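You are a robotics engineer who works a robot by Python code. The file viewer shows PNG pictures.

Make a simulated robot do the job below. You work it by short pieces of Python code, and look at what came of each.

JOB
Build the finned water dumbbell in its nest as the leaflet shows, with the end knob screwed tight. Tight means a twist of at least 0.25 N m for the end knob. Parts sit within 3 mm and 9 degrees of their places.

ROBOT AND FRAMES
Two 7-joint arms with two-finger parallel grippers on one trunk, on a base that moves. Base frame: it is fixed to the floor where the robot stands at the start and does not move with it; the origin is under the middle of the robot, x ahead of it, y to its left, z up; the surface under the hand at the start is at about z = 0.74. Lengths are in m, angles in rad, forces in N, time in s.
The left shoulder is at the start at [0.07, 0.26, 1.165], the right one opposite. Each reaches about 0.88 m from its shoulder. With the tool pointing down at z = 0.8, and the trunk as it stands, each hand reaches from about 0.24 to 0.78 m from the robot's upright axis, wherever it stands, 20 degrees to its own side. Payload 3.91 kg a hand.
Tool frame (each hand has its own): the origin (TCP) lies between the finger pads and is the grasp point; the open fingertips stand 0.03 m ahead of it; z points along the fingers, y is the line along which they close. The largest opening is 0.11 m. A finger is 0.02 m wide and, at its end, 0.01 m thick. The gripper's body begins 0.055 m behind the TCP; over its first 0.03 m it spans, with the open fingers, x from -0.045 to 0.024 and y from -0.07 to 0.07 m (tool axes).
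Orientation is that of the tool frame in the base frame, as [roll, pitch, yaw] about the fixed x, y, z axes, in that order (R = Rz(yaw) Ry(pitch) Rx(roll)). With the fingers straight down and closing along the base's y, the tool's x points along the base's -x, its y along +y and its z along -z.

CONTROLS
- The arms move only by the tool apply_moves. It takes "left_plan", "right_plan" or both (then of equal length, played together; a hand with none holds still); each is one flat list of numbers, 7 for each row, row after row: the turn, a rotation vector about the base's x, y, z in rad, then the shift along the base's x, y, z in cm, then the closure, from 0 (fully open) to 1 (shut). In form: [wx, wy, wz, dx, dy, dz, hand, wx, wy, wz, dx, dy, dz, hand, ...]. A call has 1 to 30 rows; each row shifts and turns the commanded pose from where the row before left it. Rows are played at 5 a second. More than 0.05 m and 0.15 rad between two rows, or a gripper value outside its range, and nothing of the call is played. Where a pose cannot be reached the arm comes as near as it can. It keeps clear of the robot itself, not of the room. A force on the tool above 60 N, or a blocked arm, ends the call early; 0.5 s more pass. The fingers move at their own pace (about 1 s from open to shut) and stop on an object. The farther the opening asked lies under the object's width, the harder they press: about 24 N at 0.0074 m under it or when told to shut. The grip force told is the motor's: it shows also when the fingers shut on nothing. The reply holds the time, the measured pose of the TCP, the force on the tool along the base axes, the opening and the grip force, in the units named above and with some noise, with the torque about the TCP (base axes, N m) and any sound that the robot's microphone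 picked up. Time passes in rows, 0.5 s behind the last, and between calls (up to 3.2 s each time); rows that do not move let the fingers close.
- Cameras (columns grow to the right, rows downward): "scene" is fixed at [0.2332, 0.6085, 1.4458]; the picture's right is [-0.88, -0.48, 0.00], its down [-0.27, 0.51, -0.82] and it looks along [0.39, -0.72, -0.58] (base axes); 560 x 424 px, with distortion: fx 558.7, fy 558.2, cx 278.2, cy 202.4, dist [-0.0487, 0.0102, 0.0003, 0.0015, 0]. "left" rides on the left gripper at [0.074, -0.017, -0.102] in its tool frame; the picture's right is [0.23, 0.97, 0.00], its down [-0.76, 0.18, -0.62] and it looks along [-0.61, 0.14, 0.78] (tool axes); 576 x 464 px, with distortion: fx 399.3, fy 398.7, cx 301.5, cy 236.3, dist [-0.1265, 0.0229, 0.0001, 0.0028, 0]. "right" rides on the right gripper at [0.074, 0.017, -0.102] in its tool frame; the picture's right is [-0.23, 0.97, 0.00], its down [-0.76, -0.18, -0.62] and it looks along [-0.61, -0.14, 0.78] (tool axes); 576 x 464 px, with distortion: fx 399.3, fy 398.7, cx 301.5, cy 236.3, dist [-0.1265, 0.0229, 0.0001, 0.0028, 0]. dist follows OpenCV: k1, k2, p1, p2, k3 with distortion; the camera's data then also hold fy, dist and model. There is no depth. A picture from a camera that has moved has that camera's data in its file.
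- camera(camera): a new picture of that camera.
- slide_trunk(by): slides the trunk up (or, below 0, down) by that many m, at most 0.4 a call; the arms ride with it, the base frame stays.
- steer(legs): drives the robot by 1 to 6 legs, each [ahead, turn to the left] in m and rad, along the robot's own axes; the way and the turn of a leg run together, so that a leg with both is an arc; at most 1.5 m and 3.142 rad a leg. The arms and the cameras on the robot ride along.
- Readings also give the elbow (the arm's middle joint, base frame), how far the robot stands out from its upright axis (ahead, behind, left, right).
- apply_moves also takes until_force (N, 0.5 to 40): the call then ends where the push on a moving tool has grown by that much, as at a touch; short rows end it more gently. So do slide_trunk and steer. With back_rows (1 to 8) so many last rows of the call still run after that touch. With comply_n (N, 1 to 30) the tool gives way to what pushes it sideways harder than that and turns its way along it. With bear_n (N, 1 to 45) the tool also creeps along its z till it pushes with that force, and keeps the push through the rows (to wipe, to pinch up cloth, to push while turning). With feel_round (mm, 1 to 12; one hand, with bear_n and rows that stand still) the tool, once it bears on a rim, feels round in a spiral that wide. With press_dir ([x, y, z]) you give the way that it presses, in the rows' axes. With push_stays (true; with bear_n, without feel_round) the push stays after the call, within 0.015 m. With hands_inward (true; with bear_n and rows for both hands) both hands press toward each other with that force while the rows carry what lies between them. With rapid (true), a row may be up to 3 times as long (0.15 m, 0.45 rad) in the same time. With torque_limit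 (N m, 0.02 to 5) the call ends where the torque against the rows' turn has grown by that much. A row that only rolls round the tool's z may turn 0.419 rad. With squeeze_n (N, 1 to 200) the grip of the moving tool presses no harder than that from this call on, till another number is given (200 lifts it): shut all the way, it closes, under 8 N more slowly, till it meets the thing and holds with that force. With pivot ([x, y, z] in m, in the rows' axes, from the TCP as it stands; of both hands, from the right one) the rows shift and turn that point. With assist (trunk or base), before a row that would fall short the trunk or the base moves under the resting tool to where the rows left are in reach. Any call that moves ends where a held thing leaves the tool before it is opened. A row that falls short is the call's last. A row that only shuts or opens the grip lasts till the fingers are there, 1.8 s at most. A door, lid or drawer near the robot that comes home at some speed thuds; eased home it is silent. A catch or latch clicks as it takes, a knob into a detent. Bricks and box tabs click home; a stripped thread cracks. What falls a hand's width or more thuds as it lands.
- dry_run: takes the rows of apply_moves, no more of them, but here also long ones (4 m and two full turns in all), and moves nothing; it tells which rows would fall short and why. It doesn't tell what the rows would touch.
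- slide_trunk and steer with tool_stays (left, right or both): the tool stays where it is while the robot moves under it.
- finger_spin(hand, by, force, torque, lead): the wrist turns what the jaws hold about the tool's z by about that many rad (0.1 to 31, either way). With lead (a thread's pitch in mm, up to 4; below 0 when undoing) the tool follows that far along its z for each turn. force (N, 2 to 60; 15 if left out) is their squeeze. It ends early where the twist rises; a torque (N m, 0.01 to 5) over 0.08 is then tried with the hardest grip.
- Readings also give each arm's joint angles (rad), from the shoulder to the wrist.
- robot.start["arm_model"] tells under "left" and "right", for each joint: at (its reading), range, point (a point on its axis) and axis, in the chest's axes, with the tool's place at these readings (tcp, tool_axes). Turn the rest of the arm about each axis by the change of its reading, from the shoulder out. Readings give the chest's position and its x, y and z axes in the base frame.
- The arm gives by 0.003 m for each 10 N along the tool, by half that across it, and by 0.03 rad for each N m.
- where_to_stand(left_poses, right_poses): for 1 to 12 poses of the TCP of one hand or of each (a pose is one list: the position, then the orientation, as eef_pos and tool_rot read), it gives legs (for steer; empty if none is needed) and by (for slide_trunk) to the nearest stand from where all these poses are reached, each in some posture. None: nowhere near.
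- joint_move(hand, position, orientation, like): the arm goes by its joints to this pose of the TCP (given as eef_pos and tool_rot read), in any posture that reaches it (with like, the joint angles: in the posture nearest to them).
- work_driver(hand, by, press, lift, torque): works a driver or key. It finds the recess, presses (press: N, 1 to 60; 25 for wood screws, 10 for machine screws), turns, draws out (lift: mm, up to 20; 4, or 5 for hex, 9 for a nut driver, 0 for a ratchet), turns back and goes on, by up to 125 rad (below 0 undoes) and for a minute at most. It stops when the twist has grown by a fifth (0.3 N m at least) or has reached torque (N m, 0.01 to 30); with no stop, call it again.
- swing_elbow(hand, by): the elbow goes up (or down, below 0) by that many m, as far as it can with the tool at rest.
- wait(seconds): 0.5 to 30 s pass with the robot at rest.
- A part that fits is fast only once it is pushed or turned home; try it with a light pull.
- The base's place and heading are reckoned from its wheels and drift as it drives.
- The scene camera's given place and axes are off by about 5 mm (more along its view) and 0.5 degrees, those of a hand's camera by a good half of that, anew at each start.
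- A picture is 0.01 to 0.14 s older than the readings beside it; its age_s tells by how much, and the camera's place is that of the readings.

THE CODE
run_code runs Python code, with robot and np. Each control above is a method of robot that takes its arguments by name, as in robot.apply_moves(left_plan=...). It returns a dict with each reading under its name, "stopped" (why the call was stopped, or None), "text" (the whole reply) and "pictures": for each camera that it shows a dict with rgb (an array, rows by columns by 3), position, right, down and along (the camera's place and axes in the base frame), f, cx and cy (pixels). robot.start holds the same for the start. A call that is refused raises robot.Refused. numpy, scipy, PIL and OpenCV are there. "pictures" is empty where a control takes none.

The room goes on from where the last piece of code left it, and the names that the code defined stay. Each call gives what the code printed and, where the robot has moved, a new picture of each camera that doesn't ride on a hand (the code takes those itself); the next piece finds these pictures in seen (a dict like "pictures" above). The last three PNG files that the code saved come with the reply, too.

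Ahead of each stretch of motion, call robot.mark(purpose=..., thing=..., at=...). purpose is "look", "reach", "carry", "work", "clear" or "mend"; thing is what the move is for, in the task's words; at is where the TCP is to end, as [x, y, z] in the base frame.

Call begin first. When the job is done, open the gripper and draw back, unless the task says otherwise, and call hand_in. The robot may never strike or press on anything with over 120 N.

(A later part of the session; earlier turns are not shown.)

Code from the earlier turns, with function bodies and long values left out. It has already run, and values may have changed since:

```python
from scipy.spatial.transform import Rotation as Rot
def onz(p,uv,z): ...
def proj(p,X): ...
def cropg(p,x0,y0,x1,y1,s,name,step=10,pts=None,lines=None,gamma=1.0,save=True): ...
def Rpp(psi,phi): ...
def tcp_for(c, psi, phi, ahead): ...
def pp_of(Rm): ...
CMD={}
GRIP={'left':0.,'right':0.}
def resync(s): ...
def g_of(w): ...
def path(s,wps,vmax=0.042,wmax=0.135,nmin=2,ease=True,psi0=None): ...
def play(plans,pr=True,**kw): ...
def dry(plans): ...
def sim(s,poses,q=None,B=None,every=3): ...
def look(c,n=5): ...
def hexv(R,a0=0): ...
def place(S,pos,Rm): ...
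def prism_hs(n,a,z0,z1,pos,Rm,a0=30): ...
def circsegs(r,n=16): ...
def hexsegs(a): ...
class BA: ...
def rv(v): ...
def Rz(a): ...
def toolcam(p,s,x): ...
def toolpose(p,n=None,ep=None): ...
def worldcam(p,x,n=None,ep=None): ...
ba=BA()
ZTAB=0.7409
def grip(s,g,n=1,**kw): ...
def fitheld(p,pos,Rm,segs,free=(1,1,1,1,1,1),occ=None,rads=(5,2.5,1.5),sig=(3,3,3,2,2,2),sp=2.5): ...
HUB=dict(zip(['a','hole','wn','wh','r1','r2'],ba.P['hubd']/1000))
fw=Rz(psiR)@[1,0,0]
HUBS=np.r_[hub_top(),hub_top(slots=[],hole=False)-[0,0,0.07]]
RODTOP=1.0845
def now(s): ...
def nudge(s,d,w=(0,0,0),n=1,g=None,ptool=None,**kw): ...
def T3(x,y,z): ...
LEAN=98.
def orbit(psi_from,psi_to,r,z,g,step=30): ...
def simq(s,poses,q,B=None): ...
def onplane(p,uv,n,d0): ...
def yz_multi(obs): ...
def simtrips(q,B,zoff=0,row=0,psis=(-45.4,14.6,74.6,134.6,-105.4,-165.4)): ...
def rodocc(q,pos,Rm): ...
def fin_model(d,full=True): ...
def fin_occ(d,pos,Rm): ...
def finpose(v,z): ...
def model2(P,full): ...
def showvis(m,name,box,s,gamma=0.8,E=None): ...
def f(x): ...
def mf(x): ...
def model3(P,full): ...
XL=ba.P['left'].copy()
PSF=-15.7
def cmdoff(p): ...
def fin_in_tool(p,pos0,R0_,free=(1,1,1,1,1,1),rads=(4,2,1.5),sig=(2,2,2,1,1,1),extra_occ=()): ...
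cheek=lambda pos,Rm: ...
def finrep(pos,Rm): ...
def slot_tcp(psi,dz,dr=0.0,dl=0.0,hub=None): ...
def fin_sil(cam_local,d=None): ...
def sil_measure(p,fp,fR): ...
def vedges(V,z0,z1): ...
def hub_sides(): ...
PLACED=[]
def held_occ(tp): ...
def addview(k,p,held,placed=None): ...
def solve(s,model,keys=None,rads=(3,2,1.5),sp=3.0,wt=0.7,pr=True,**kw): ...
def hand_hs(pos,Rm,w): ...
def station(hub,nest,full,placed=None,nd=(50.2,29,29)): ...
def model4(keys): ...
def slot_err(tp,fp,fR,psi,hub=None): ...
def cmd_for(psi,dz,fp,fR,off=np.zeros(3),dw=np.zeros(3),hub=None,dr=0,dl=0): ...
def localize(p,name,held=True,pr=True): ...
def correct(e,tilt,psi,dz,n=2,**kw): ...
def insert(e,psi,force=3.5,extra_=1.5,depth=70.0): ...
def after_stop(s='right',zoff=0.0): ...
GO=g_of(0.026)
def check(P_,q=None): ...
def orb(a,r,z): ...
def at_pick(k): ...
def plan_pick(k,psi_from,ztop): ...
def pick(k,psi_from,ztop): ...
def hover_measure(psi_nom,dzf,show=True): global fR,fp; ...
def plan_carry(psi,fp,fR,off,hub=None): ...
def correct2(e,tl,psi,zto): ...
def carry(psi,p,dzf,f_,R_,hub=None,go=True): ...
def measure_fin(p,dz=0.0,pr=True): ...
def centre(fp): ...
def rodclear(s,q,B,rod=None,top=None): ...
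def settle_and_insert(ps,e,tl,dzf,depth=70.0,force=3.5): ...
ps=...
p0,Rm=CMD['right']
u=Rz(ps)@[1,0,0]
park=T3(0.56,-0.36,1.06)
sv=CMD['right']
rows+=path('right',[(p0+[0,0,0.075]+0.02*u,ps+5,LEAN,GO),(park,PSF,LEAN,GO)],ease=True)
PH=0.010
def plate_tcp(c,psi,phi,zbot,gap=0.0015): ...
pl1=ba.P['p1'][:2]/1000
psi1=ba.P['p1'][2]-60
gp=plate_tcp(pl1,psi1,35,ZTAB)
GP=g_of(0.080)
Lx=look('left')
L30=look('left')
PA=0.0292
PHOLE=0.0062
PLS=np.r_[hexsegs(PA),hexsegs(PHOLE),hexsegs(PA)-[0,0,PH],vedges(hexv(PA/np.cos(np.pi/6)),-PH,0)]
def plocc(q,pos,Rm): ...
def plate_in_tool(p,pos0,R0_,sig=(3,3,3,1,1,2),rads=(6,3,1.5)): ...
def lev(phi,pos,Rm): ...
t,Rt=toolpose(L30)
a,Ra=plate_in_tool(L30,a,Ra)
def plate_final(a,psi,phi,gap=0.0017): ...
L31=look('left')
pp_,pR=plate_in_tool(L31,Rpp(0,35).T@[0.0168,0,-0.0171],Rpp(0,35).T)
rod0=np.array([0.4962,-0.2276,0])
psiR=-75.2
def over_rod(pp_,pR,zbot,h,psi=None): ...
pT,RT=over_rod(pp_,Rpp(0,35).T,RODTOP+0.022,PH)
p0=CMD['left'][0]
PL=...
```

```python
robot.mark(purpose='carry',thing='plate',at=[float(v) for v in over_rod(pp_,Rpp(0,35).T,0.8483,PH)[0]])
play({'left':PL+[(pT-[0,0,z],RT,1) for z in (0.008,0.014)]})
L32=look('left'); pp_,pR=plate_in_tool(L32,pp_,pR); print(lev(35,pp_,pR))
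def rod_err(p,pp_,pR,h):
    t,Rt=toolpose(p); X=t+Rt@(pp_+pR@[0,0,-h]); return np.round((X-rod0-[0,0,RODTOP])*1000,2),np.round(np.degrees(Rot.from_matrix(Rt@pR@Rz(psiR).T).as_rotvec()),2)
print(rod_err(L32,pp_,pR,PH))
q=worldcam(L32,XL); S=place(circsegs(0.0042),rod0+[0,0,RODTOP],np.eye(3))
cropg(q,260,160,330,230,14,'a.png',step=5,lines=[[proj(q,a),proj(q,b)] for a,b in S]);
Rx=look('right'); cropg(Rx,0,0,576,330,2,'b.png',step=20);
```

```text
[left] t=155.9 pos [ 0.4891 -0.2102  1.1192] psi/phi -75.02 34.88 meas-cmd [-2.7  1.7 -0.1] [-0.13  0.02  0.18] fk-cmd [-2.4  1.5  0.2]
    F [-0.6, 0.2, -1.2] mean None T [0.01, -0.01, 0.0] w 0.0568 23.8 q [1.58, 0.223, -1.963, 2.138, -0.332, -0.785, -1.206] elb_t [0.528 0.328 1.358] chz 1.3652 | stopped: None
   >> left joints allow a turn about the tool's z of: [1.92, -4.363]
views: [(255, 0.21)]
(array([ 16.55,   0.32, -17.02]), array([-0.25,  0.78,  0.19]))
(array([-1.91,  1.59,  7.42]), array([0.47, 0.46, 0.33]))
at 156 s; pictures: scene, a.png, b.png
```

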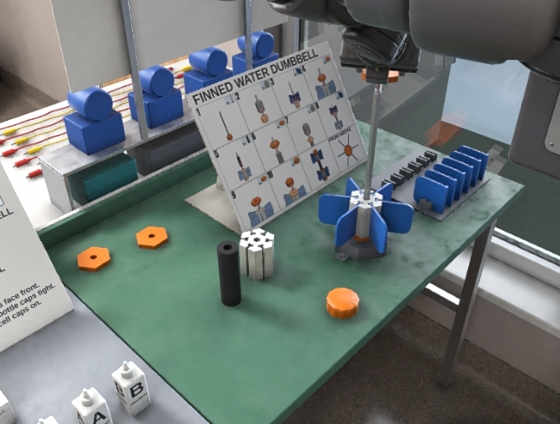

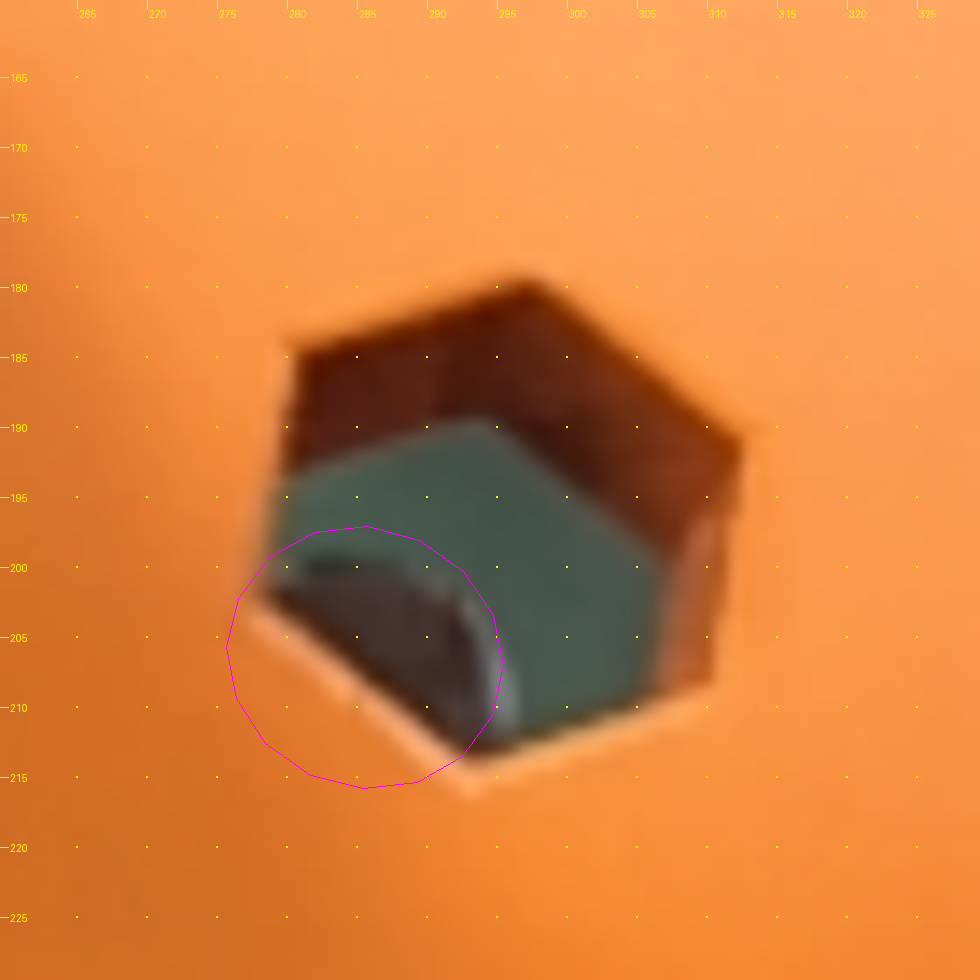

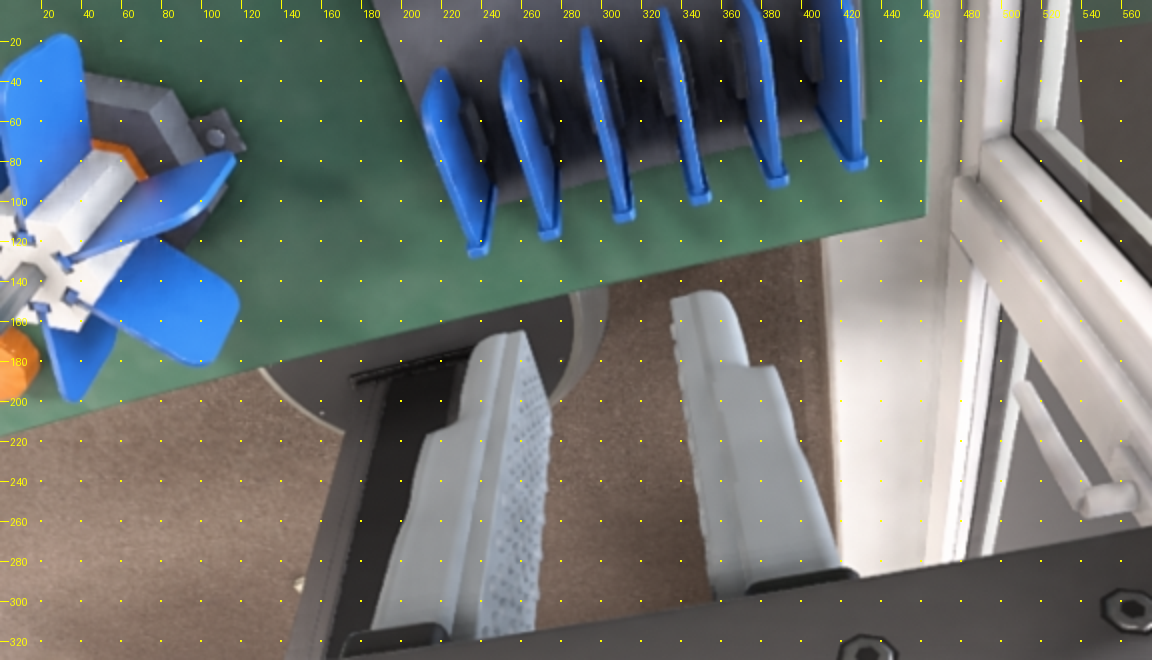

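```python
fw=Rz(psiR)@[1,0,0]; lf=Rz(psiR)@[0,1,0]
def lcorr(f_,l_,dz,w=(0,0,0),pt=None,**kw):
    p,Rm=CMD['left']; pt=np.zeros(3) if pt is None else pt; R2=rv(np.array(w,float))@Rm; p1=p+Rm@pt-R2@pt+(f_*fw+l_*lf)/1000
    return play({'left':[(p1+[0,0,dz/1000*s_],R2,GRIP['left']) for s_ in (0.35,1.0)]},**kw)
lcorr(0.9,1.2,-5.0)
def holeview(name='a.png'):
    p=look('left'); print(rod_err(p,pp_,pR,PH)); t,Rt=toolpose(p); q=worldcam(p,XL)
    X=t+Rt@(pp_+pR@[0,0,-PH]); S=place(circsegs(0.0042),np.r_[X[:2],RODTOP],np.eye(3)); uv=proj(q,X).astype(int)
    print('stud centre if aligned',proj(q,np.r_[X[:2],RODTOP]),'px per mm fwd',proj(q,np.r_[X[:2],RODTOP]+0.001*fw)-proj(q,np.r_[X[:2],RODTOP]),'left',proj(q,np.r_[X[:2],RODTOP]+0.001*lf)-proj(q,np.r_[X[:2],RODTOP]))
    cropg(q,uv[0]-30,uv[1]-35,uv[0]+30,uv[1]+25,15,name,step=5,lines=[[proj(q,a),proj(q,b)] for a,b in S]); return p
holeview();
```

```text
[left] t=156.6 pos [ 0.4905 -0.2124  1.1142] psi/phi -74.97 34.88 meas-cmd [-2.7  0.1 -0.1] [-0.12 -0.01  0.23] fk-cmd [-2.5  0.5  0. ]
    F [0.3, 0.4, 0.3] mean None T [0.03, 0.02, -0.02] w 0.0568 24.3 q [1.564, 0.223, -1.965, 2.124, -0.318, -0.782, -1.23] elb_t [0.53  0.327 1.35 ] chz 1.3652 | stopped: None
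   >> left joints allow a turn about the tool's z of: [1.92, -4.363]
(array([-0.85, -0.66,  2.46]), array([0.49, 0.48, 0.34]))
stud centre if aligned [290.1079 207.4486] px per mm fwd [ 0.3438 -2.2261] left [-2.3678 -0.4614]
at 157 s; pictures: scene, a.png
```

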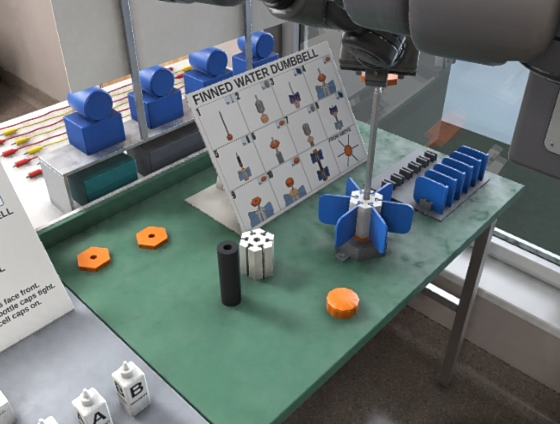

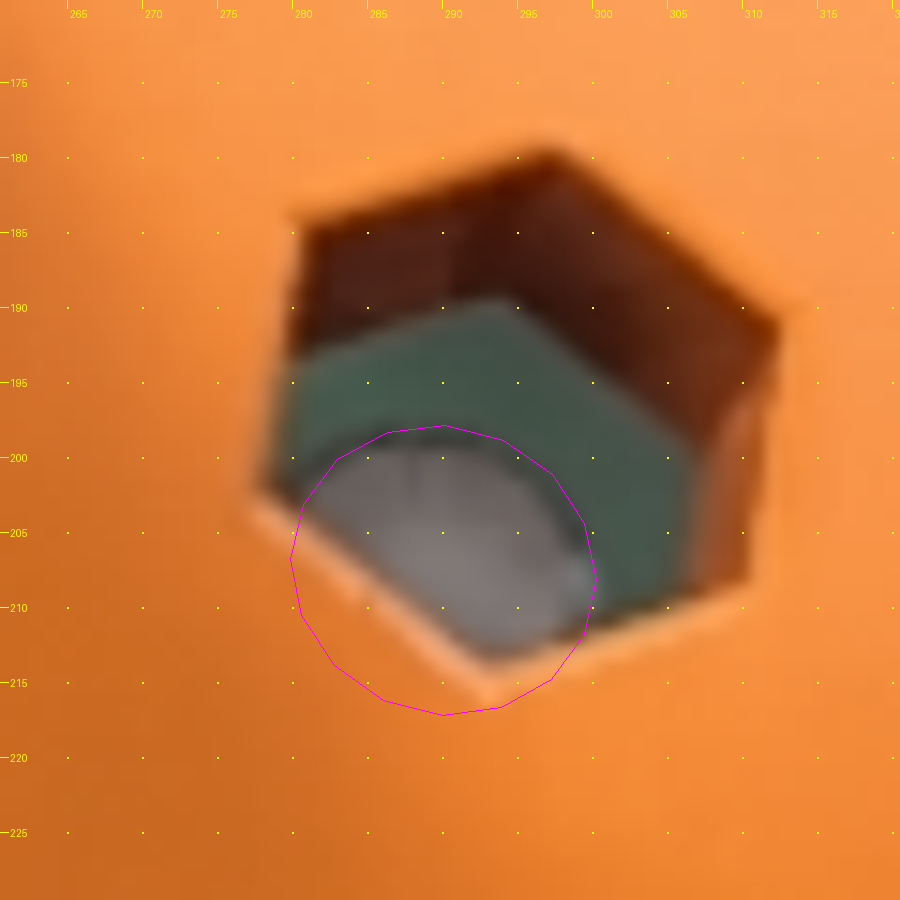

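```python
p,Rm=CMD['left']; d=(-0.3*fw+0.2*lf)/1000
r=play({'left':[(p+d-[0,0,z/1000],Rm,1) for z in (2,5,10,15,19,22,25,28,32,37,42)]},until_force=3.5)
holeview();
```

```text
[left] t=159.3 pos [ 0.4912 -0.2115  1.0717] psi/phi -75.13 34.88 meas-cmd [-2.2  0.6 -0.6] [-0.13  0.02  0.07] fk-cmd [-1.1  1.3 -0.2]
    F [0.0, -0.1, -0.1] mean None T [0.03, -0.02, -0.01] w 0.0568 23.9 q [1.442, 0.241, -1.997, 2.063, -0.192, -0.787, -1.417] elb_t [0.524 0.335 1.302] chz 1.3652 | stopped: None
   >> left joints allow a turn about the tool's z of: [1.745, -4.887]
(array([  0.21,   0.62, -40.01]), array([0.52, 0.49, 0.32]))
stud centre if aligned [311.9826 161.4475] px per mm fwd [ 0.3965 -2.7978] left [-3.0978 -0.6574]
at 159 s; pictures: scene, a.png
```

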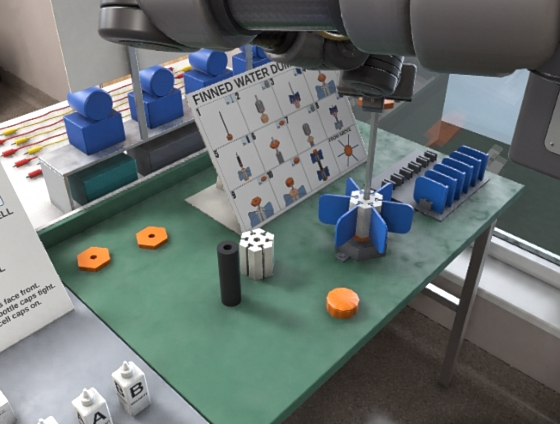

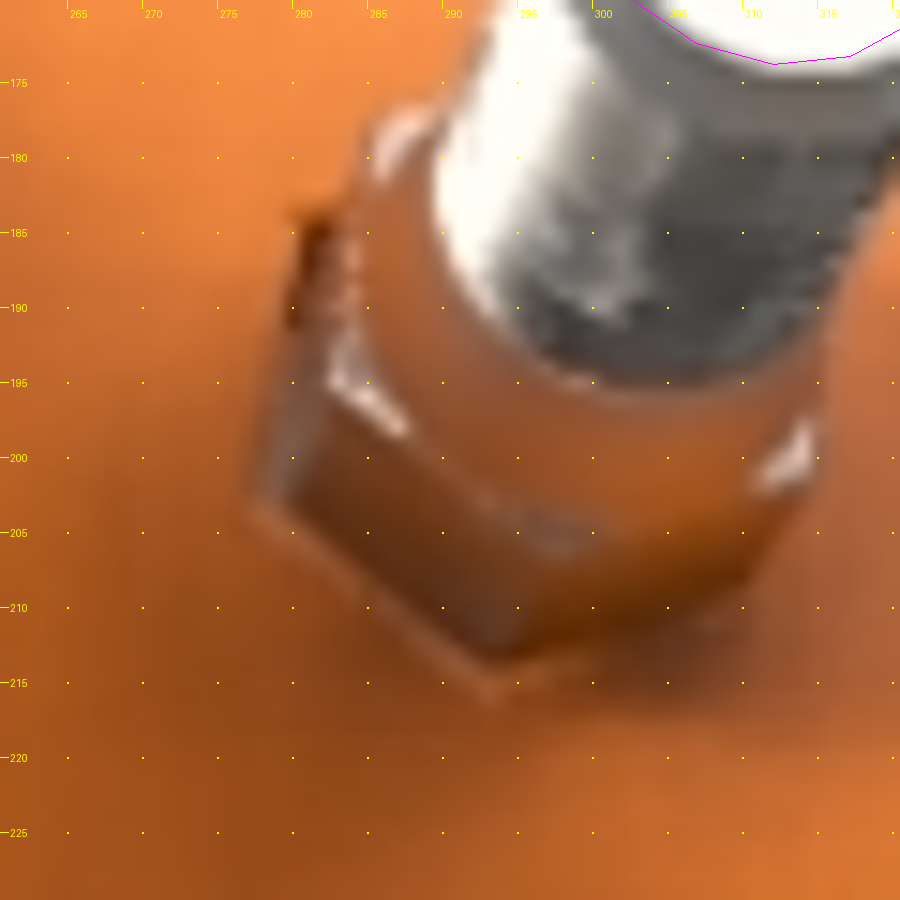

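```python
def slide_down(dist,last=0.016,step=0.016,force=3.5,w=(0,0,0),d=(0,0,0)):
    p,Rm=CMD['left']; D=dist-last+0.004; n=int(np.ceil(D/step))+1
    ws=np.ones(n); ws[0]=0.5; ws[-1]=0.5; s_=np.cumsum(ws)/ws.sum()
    r=play({'left':[(p+np.array(d)*s-[0,0,D*s],rv(np.array(w)*s)@Rm,1) for s in s_]})
    if r['stopped'] or np.linalg.norm(r['left_contact_force'])>7: return r
    return nudge('left',[0,0,-last],n=6,until_force=force)
r=slide_down(1.0445-0.8483)
L33=look('left'); print(rod_err(L33,pp_,pR,PH)[0]+[0,0,RODTOP*1000]); a,Ra=plate_in_tool(L33,pp_,pR); print(lev(35,a,Ra))
cropg(L33,0,0,576,330,2.2,'a.png',step=20); Rx=look('right'); cropg(Rx,0,20,160,220,6,'b.png',step=20);
```

```text
[left] t=162.4 pos [ 0.4913 -0.2114  0.8876] psi/phi -74.97 34.88 meas-cmd [-2.1  0.7 -0.5] [-0.12 -0.01  0.23] fk-cmd [-2.3  1.4 -0.1]
    F [0.3, -0.9, 0.1] mean None T [0.03, 0.02, 0.0] w 0.0568 23.7 q [1.056, 0.182, -2.18, 1.611, 0.269, -0.562, -1.866] elb_t [0.472 0.314 1.169] chz 1.3686 | stopped: None
   >> left joints allow a turn about the tool's z of: [1.396, -5.76]
[left] t=164.2 pos [ 0.4933 -0.2133  0.8753] psi/phi -75.02 34.77 meas-cmd [-0.1 -1.2  3.2] [-0.24 -0.01  0.18] fk-cmd [-1.   0.7  3.5]
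    F [0.7, -0.6, 0.7] mean None T [-0.07, -0.01, 0.01] w 0.0568 24.2 q [1.035, 0.175, -2.189, 1.571, 0.286, -0.536, -1.874] elb_t [0.468 0.314 1.16 ] chz 1.3683 | stopped: stopped in row 6 (left hand): the force on the tool changed by as much as was asked; the commanded pose now lies on the row's line, as far along as the tool got
   >> left joints allow a turn about the tool's z of: [1.396, -5.585]
   >> stopped in row 6 (left hand): the force on the tool changed by as much as was asked; the commanded pose now lies on the row's line, as far along as the tool got
[  0.73  -0.45 848.85]
views: [(201, 0.18)]
(array([ 16.45,   0.45, -16.9 ]), array([-0.5 ,  0.83,  0.05]))
at 164 s; pictures: scene, a.png, b.png
```

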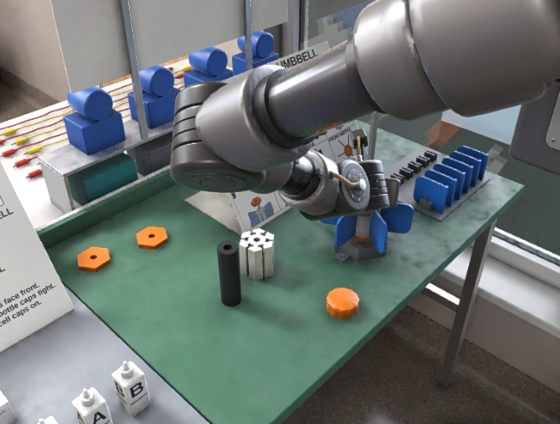

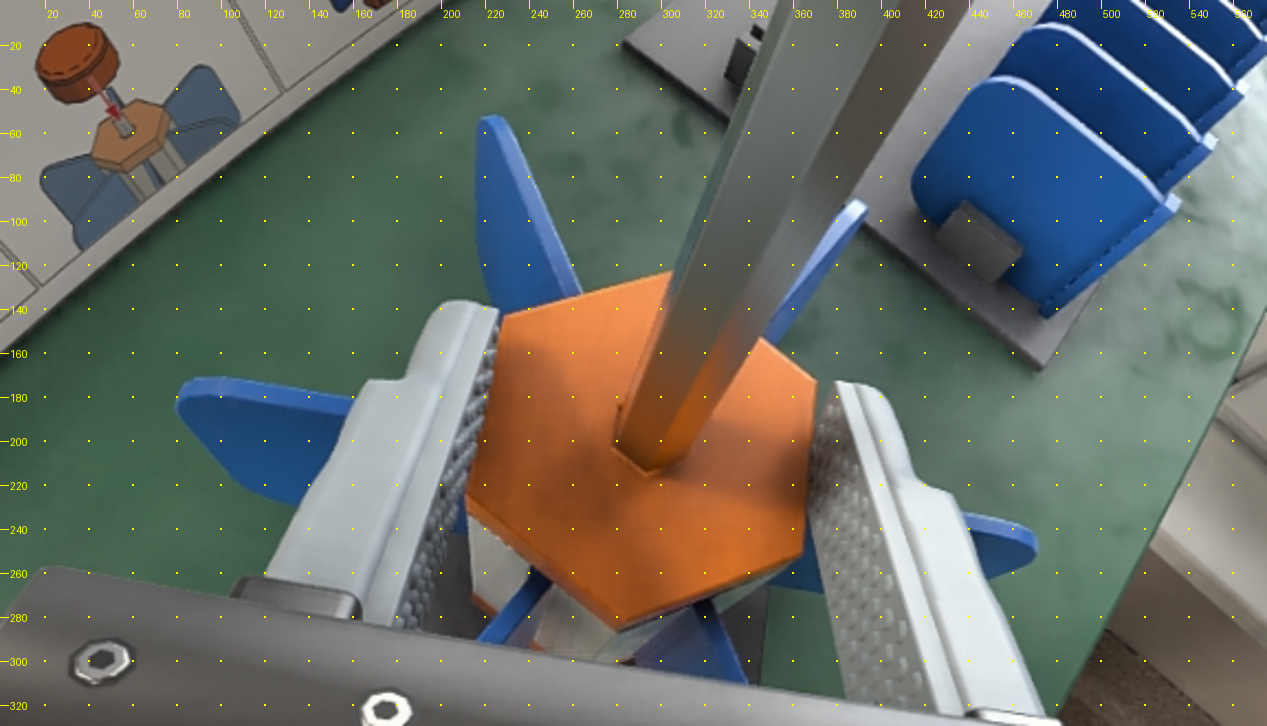

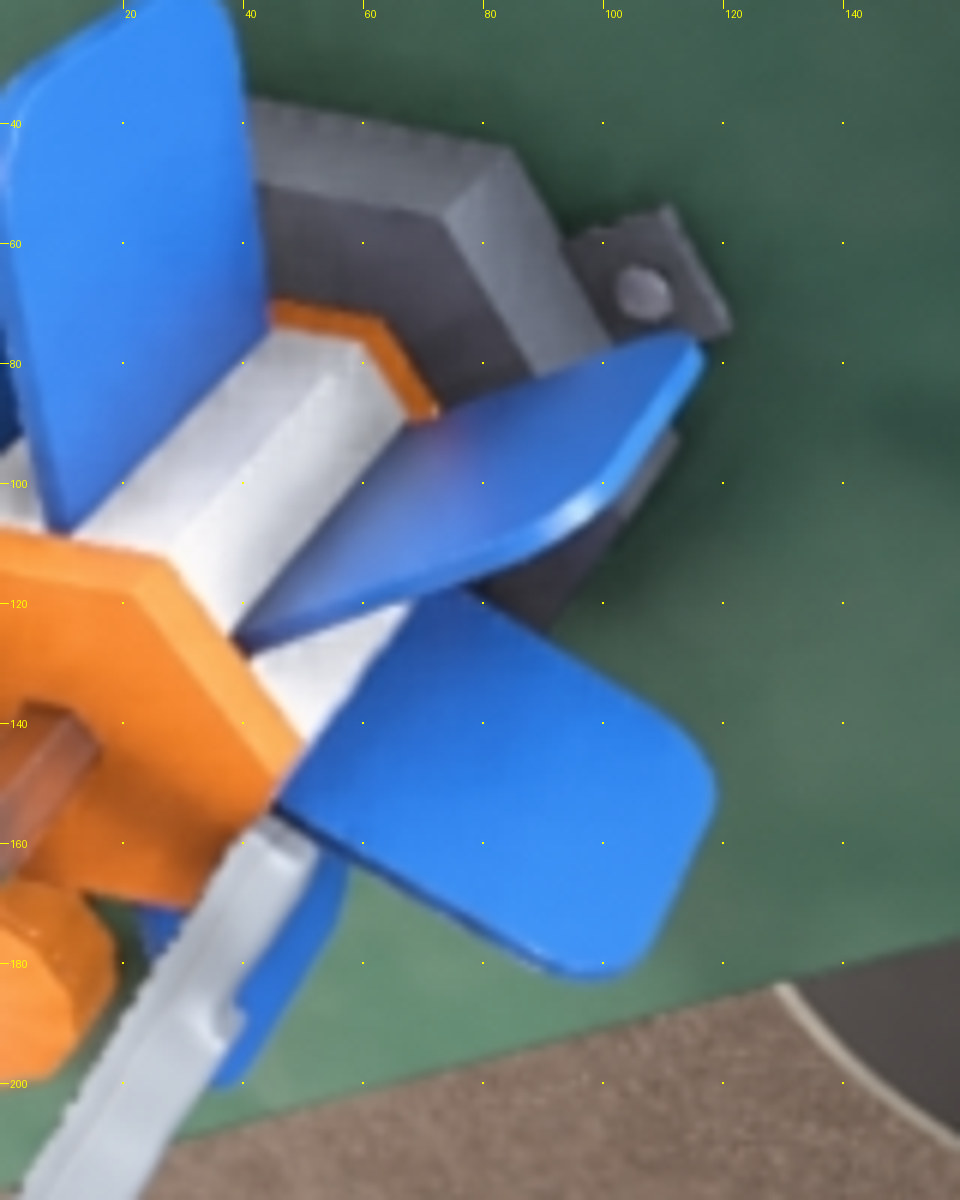

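```python
after_stop('left')
def release_left(g,rise=0.012,back=0.055):
    p0,Rm=CMD['left']; robot.mark(purpose='clear',thing=THING,at=[float(v) for v in p0-back*fw+[0,0,rise+0.02]])
    play({'left':[(p0,Rm,g)]},pr=False); return p0
THING='plate'
tube=np.array([0.6396,0.0290,ZTAB]); psiT=-60.
gp=tcp_for(tube+[0,0,0.085],psiT,35,0.012); fT=Rz(psiT)@[1,0,0]
p0=release_left(g_of(0.076)); GT=g_of(0.062)
PL=path('left',[(p0-0.025*fw+[0,0,0.02],psiR,35,g_of(0.076)),(p0-0.09*fw+[0,0,0.05],psiR+2,35,g_of(0.072)),(gp-0.075*fT+T3(0,-0.03,0.085),psiT-3,35,GT),(gp-0.05*fT+[0,0,0.035],psiT,35,GT)],vmax=0.036)
dry({'left':PL}); sim('left',PL)
robot.mark(purpose='reach',thing='grip tube',at=[float(v) for v in gp])
play({'left':PL})
L34=look('left'); cropg(L34,0,0,576,330,2.2,'a.png',step=20,gamma=0.7); Rx=look('right'); cropg(Rx,0,20,160,220,6,'b.png',step=20);
```

```text
13 rows: every row is in reach
0 True [ 0.525 -0.066  0.887] [ 1.06  0.21 -2.19  1.64  0.28 -0.56 -1.88] elb [0.47 0.32 1.17] j5 [0.45 0.14 1.02] clr 0.070
3 True [0.484 0.018 0.926] [ 1.08  0.43 -2.26  1.97  0.46 -0.68 -2.08] elb [0.46 0.41 1.18] j5 [0.4  0.23 1.05] clr 0.162
6 True [0.499 0.12  0.924] [ 1.12  0.67 -2.33  2.02  0.52 -0.52 -2.13] elb [0.42 0.49 1.21] j5 [0.39 0.32 1.06] clr 0.250
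9 True [0.542 0.215 0.919] [ 1.19  0.84 -2.37  1.91  0.49 -0.32 -2.03] elb [0.39 0.54 1.25] j5 [0.41 0.4  1.06] clr 0.330
12 True [0.568 0.236 0.868] [ 1.08  0.78 -2.34  1.69  0.55 -0.25 -1.95] elb [0.4  0.52 1.21] j5 [0.42 0.4  1.01] clr 0.345
[left] t=168.2 pos [0.6084 0.0809 0.8705] psi/phi -60.04 34.71 meas-cmd [-1.3  0.1  2.7] [-0.31 -0.04 -0.04] fk-cmd [-1.   0.3  2.3]
    F [0.6, -0.1, -0.7] mean None T [0.0, 0.02, 0.0] w 0.0619 0.0 q [0.962, 0.85, -2.107, 1.707, 0.407, -0.216, -2.032] elb_t [0.368 0.539 1.2  ] chz 1.3671 | stopped: None
   >> left joints allow a turn about the tool's z of: [1.047, -5.411]
at 168 s; pictures: scene, a.png, b.png
```

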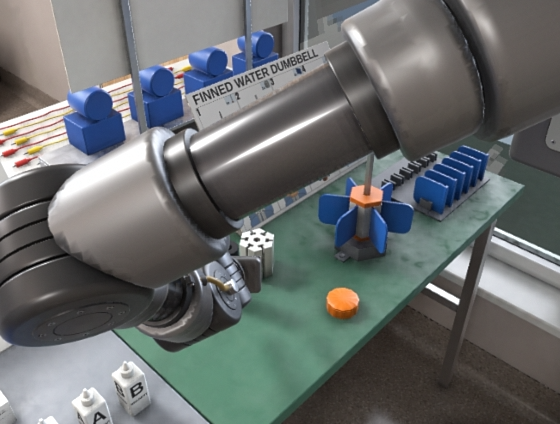

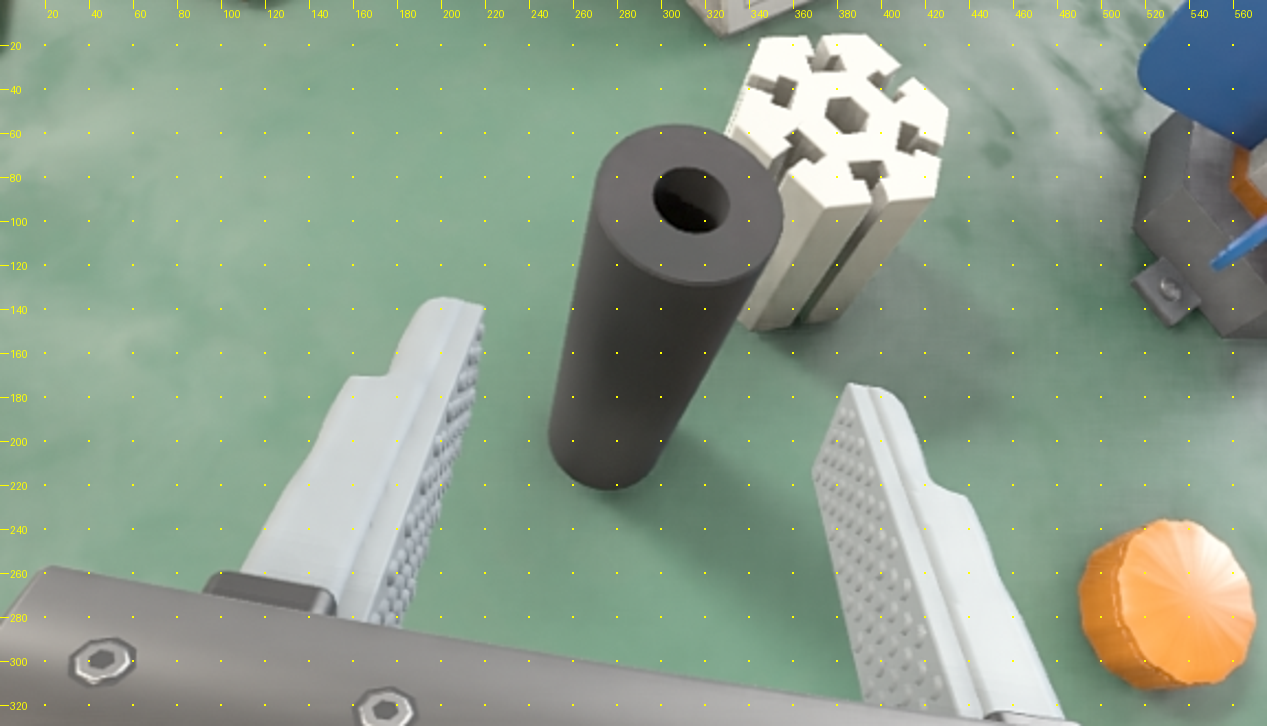

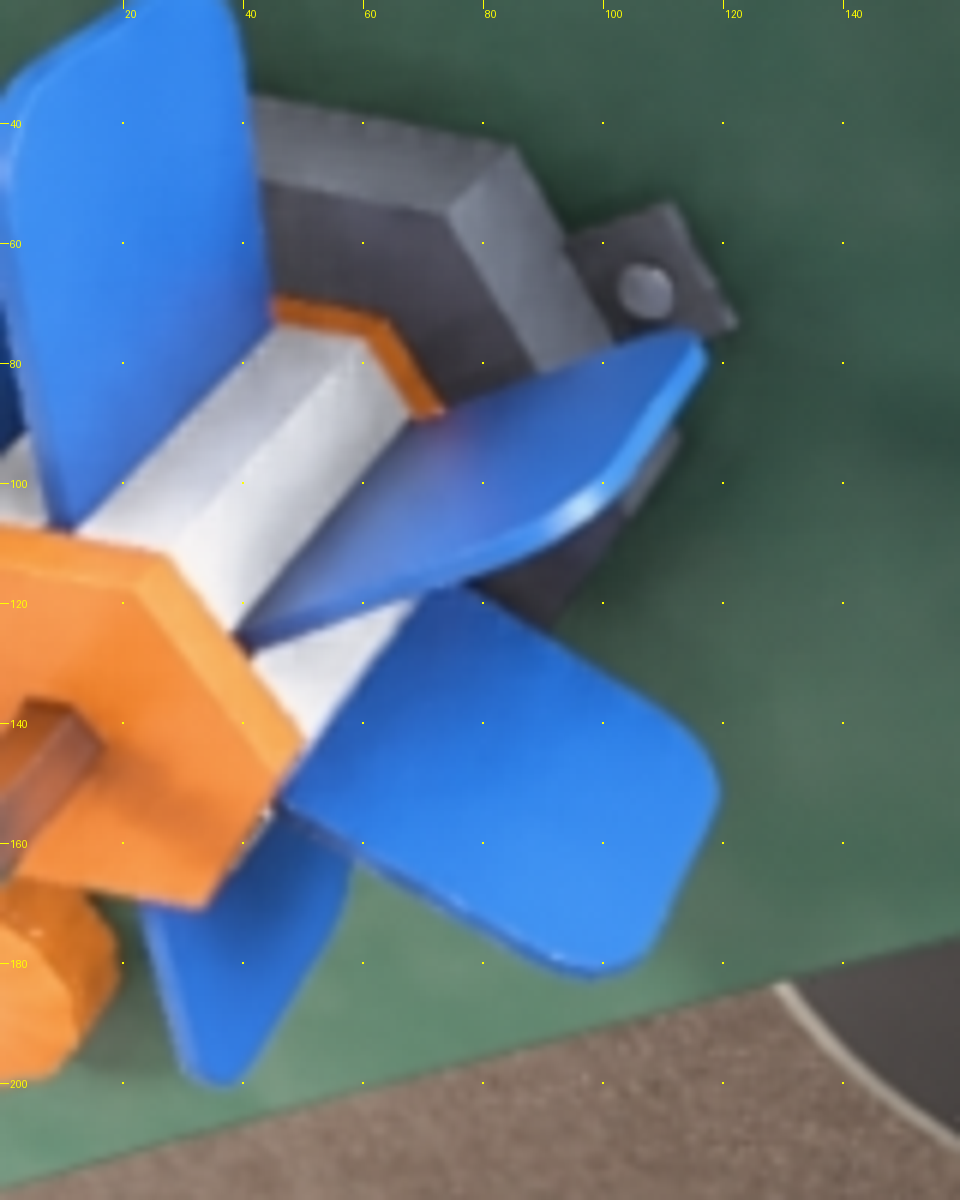

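```python
def tube_segs(cam_local,r,rh,h):
    d=np.linalg.norm(cam_local[:2]); a=np.arctan2(cam_local[1],cam_local[0]); b=np.arccos(r/d)
    V=[[r*np.cos(a+s_*b),r*np.sin(a+s_*b)] for s_ in (-1,1)]
    return np.r_[circsegs(r,24),circsegs(rh,12),circsegs(r,24)-[0,0,h],vedges(V,-h,0)]
q=worldcam(L34,XL); print(onz(q,(313.5,90.5),0.861))
bt=BA(); X=onz(q,(313.5,90.5),0.861); bt.add('c',X*1000,[3,3,1.0]); bt.add('d',[16.5,7.1],[2,1])
def mt(P,full):
    c=P['c']/1000; r,rh=P['d']/1000; h=c[2]-ZTAB
    return [(q,place(tube_segs(q['position']-c,r,rh,h),c,np.eye(3)),[prism_hs(24,r-0.0002,-h,0,c,np.eye(3))] if full else None)]
bt.solve(mt,rads=(5,2.5,1.5),sp=2.5,minmag=3); bt.show()
showvis(bt.M[0],'a.png',(220,30,400,240),5,E=bt.Es[0],gamma=0.7)
def hubocc_w(q,pos,Rm): return [prism_hs(6,HUB['a'],-0.07,0,pos,Rm),prism_hs(12,0.018,0,0.121,tube,np.eye(3))]
hubA=np.r_[ba.P['hubA'][:2]/1000,ZTAB+0.07]; cA,RA=fitheld(q,hubA,Rz(-7.2),HUBS,occ=hubocc_w,free=(1,1,1,0,0,1)); print(cA,Rot.from_matrix(RA).as_euler('xyz',degrees=True))
```

```text
[0.6393 0.0283 0.861 ]
views: [(227, 0.28)]
c [639.4   28.18 860.48] +- [0.08 0.19 0.26]
d [17.92  7.32] +- [0.05 0.09]
views: [(238, 0.1)]
[ 0.6395 -0.0651  0.8103] [-0.      0.     -7.3451]
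at 168 s; pictures: a.png
```

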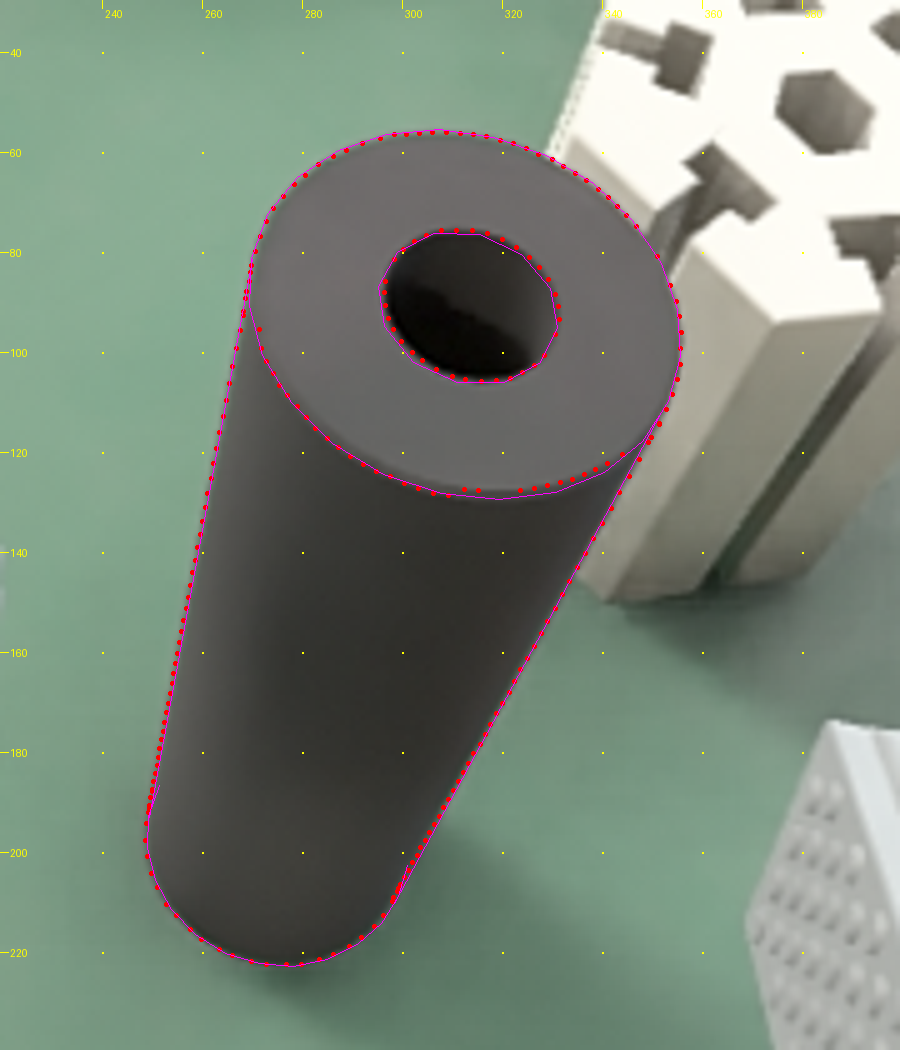

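```python
tube=np.r_[bt.P['c'][:2]/1000,ZTAB]; TR,TH,TL=0.018,0.0073,0.120
off,_=cmdoff(L34); print(off)
gp=tcp_for(tube+[0,0,0.085],psiT,35,0.012)
play({'left':path('left',[(gp+off,psiT,35.25,g_of(0.054))],vmax=0.022)})
def tube_in_tool(p,pos0,R0_,sig=(3,3,3,0.7,0.7,1e-3),rads=(6,3,1.5)):
    q=toolcam(p,'left',XL); b=BA(); b.add('x',np.zeros(6),sig); M=R0_
    def ps_(x): return pos0+M@x[:3]/1000,M@rv(x[3:])
    def m(P,full):
        c,Rm=ps_(P['x']); return [(q,place(tube_segs(Rm.T@(q['position']-c),TR,TH,TL),c,Rm),[prism_hs(24,TR-0.0002,-TL,0,c,Rm)]+hand_hs(np.zeros(3),np.eye(3),p['w']) if full else None)]
    b.solve(m,rads=rads,sp=2.5,minmag=3); tube_in_tool.b=b; print('sd',np.round(b.sd['x'],2)); return ps_(b.P['x'])
L35=look('left'); t,Rt=toolpose(L35); a,Ra=Rt.T@(tube+[0,0,TL]-t),Rt.T@Rz(psiT); print(lev(35,a,Ra))
a,Ra=tube_in_tool(L35,a,Ra); print(lev(35,a,Ra)); showvis(tube_in_tool.b.M[0],'a.png',(150,40,480,330),3,E=tube_in_tool.b.Es[0],gamma=0.7)
```

```text
[ 0.0009 -0.0001 -0.0026]
[left] t=169.7 pos [0.6336 0.0357 0.8308] psi/phi -60.38 35.17 meas-cmd [-1.8 -0.9  0.6] [-0.23  0.23 -0.38] fk-cmd [-2.2  0.6 -0.4]
    F [0.3, 0.3, 0.6] mean None T [0.01, -0.03, 0.01] w 0.0538 0.0 q [0.927, 0.681, -2.089, 1.484, 0.389, -0.182, -1.944] elb_t [0.392 0.489 1.17 ] chz 1.3675 | stopped: None
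   >> left joints allow a turn about the tool's z of: [1.222, -6.283]
(array([10.12,  0.86, 30.57]), array([ 0.28, -0.21,  0.33]))
views: [(307, 0.15)]
sd [0.05 0.03 0.09 0.04 0.05 0.  ]
(array([ 9.67,  0.56, 30.26]), array([ 0.5 , -0.27,  0.33]))
at 170 s; pictures: scene, a.png
```

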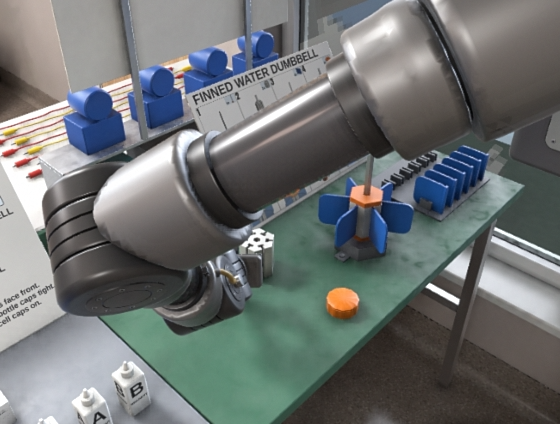

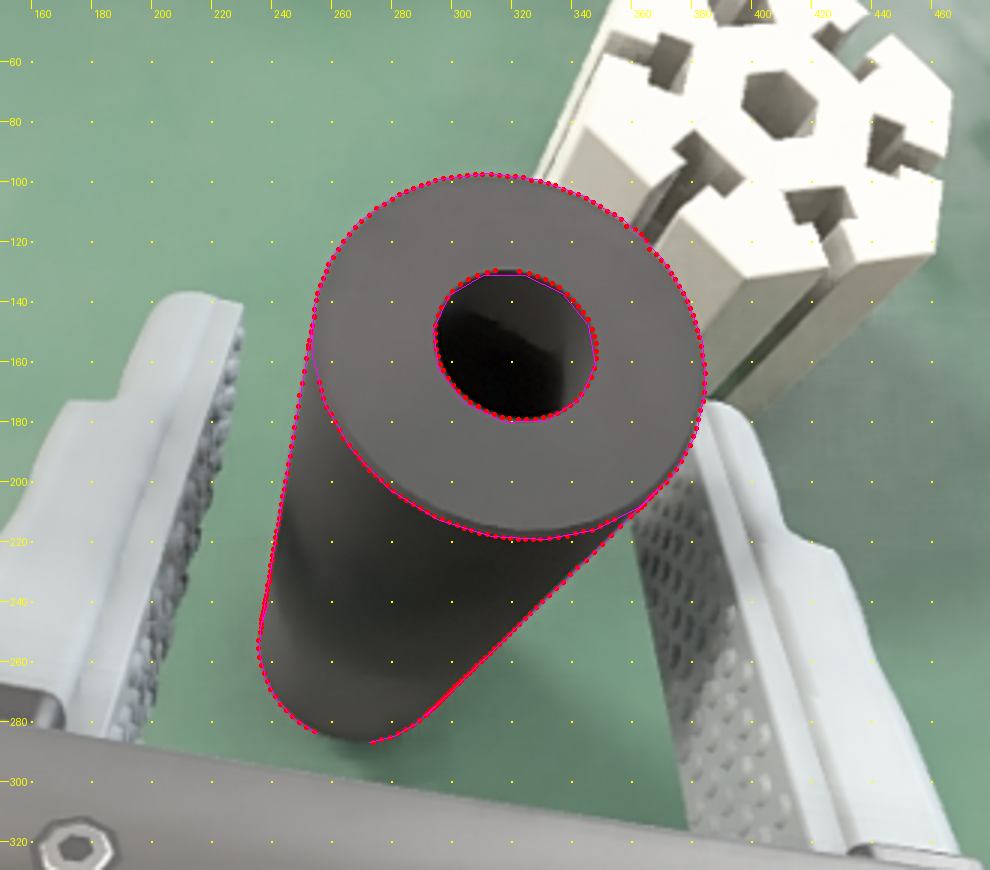

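```python
grip('left',1.0)
L36=look('left'); tp_,tR=tube_in_tool(L36,a,Ra,rads=(4,2,1.5)); print(lev(35,tp_,tR))
tRn=Rpp(0,35.2).T
pT,RT=over_rod(tp_,tRn,RODTOP+0.02,TL); pT=pT+[0.0016,-0.0003,0]; phiT=pp_of(RT)[1]
p0=CMD['left'][0]
PL=path('left',[(p0+[0,0,0.05],psiT,35.2,1),(p0+0.3*(pT-p0)*[1,1,0]+[0,0,0.25],-65,35.2,1),(pT+[0,0,0.006]-0.04*fw+0.02*lf,psiR,35.2,1),(pT,psiR,35.2,1)],psi0=psiT)
PL+=[(pT-[0,0,z],RT,1) for z in (0.008,0.013)]
dry({'left':PL}); q=sim('left',PL); q=sim('left',[(pT-[0,0,z],RT,1) for z in np.linspace(0,0.25,7)],q)
```

```text
[left] t=170.5 pos [0.6336 0.0372 0.8295] psi/phi -60.27 35.05 meas-cmd [-1.8  0.6 -0.7] [-0.33  0.18 -0.27] fk-cmd [-0.7  0.4  0.5]
    F [0.1, 0.6, 0.3] mean [0.16, 0.06, 0.61] T [-0.05, 0.03, 0.02] w 0.0348 24.4 q [0.927, 0.681, -2.087, 1.482, 0.391, -0.18, -1.944] elb_t [0.392 0.489 1.17 ] chz 1.3675 | stopped: None
   >> left joints allow a turn about the tool's z of: [1.222, -6.283]
views: [(259, 0.18)]
sd [0.06 0.03 0.1  0.05 0.05 0.  ]
(array([ 9.44, -0.44, 30.67]), array([ 0.77, -0.24,  0.33]))
17 rows: every row is in reach
0 True [0.604 0.2   0.85 ] [ 0.97  0.71 -2.09  1.56  0.37 -0.22 -1.95] elb [0.4  0.5  1.18] j5 [0.46 0.37 1.  ] clr 0.308
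3 True [0.6   0.182 0.964] [ 1.19  0.83 -2.07  1.92  0.19 -0.41 -1.9 ] elb [0.4  0.53 1.25] j5 [0.47 0.36 1.11] clr 0.291
6 True [0.586 0.125 1.065] [ 1.41  0.79 -2.02  2.16 -0.07 -0.58 -1.67] elb [0.44 0.52 1.31] j5 [0.48 0.31 1.21] clr 0.241
9 True [0.558 0.053 1.152] [ 1.66  0.61 -1.98  2.29 -0.33 -0.65 -1.3 ] elb [0.48 0.46 1.38] j5 [0.48 0.24 1.31] clr 0.207
12 True [ 0.533 -0.046  1.2  ] [ 1.82  0.29 -1.92  2.25 -0.47 -0.66 -0.96] elb [0.52 0.35 1.45] j5 [0.47 0.14 1.37] clr 0.172
15 True [ 0.535 -0.083  1.186] [ 1.79  0.19 -1.92  2.16 -0.47 -0.68 -0.95] elb [0.52 0.31 1.44] j5 [0.48 0.1  1.35] clr 0.142
16 True [ 0.535 -0.083  1.181] [ 1.77  0.19 -1.93  2.16 -0.46 -0.69 -0.96] elb [0.53 0.31 1.43] j5 [0.48 0.1  1.35] clr 0.138
0 True [ 0.535 -0.083  1.194] [ 1.81  0.19 -1.92  2.17 -0.48 -0.67 -0.92] elb [0.52 0.31 1.45] j5 [0.48 0.1  1.36] clr 0.149
3 True [ 0.535 -0.083  1.069] [ 1.46  0.21 -2.03  2.03 -0.17 -0.76 -1.4 ] elb [0.53 0.32 1.31] j5 [0.48 0.11 1.22] clr 0.059
6 True [ 0.535 -0.083  0.944] [ 1.19  0.19 -2.16  1.76  0.16 -0.65 -1.75] elb [0.5  0.32 1.21] j5 [0.47 0.12 1.08] clr 0.050
at 171 s; pictures: scene
```

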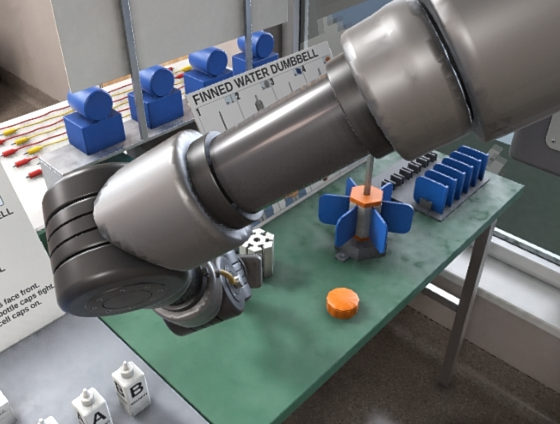

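```python
THING='grip tube'
robot.mark(purpose='carry',thing=THING,at=[float(v) for v in over_rod(tp_,tRn,0.8583,TL)[0]])
play({'left':PL})
L37=look('left'); tp_,tR=tube_in_tool(L37,tp_,tR,rads=(4,2,1.5)); print(lev(35,tp_,tR)); print(rod_err(L37,tp_,tR,TL))
showvis(tube_in_tool.b.M[0],'a.png',(150,40,480,330),3,E=tube_in_tool.b.Es[0],gamma=0.7)
Sx=look('scene'); cropg(Sx,345,30,415,120,11,'b.png',step=5,gamma=0.7);
```

```text
[left] t=174.4 pos [ 0.494  -0.219   1.1826] psi/phi -75.31 35.34 meas-cmd [-1.8 -0.4  1.7] [ 0.13  0.05 -0.11] fk-cmd [-2.4  0.   0.2]
    F [0.0, -0.1, 0.6] mean None T [0.0, 0.01, 0.01] w 0.0348 23.9 q [1.787, 0.183, -1.932, 2.162, -0.463, -0.684, -0.949] elb_t [0.523 0.31  1.437] chz 1.3655 | stopped: None
   >> left joints allow a turn about the tool's z of: [2.094, -4.014]
views: [(241, 0.4)]
sd [0.07 0.04 0.13 0.06 0.07 0.  ]
(array([10.65, -0.95, 29.37]), array([0.91, 0.3 , 0.34]))
(array([ 1.39, -0.08,  6.26]), array([ 0.83, -0.74,  0.26]))
at 174 s; pictures: scene, a.png, b.png
```

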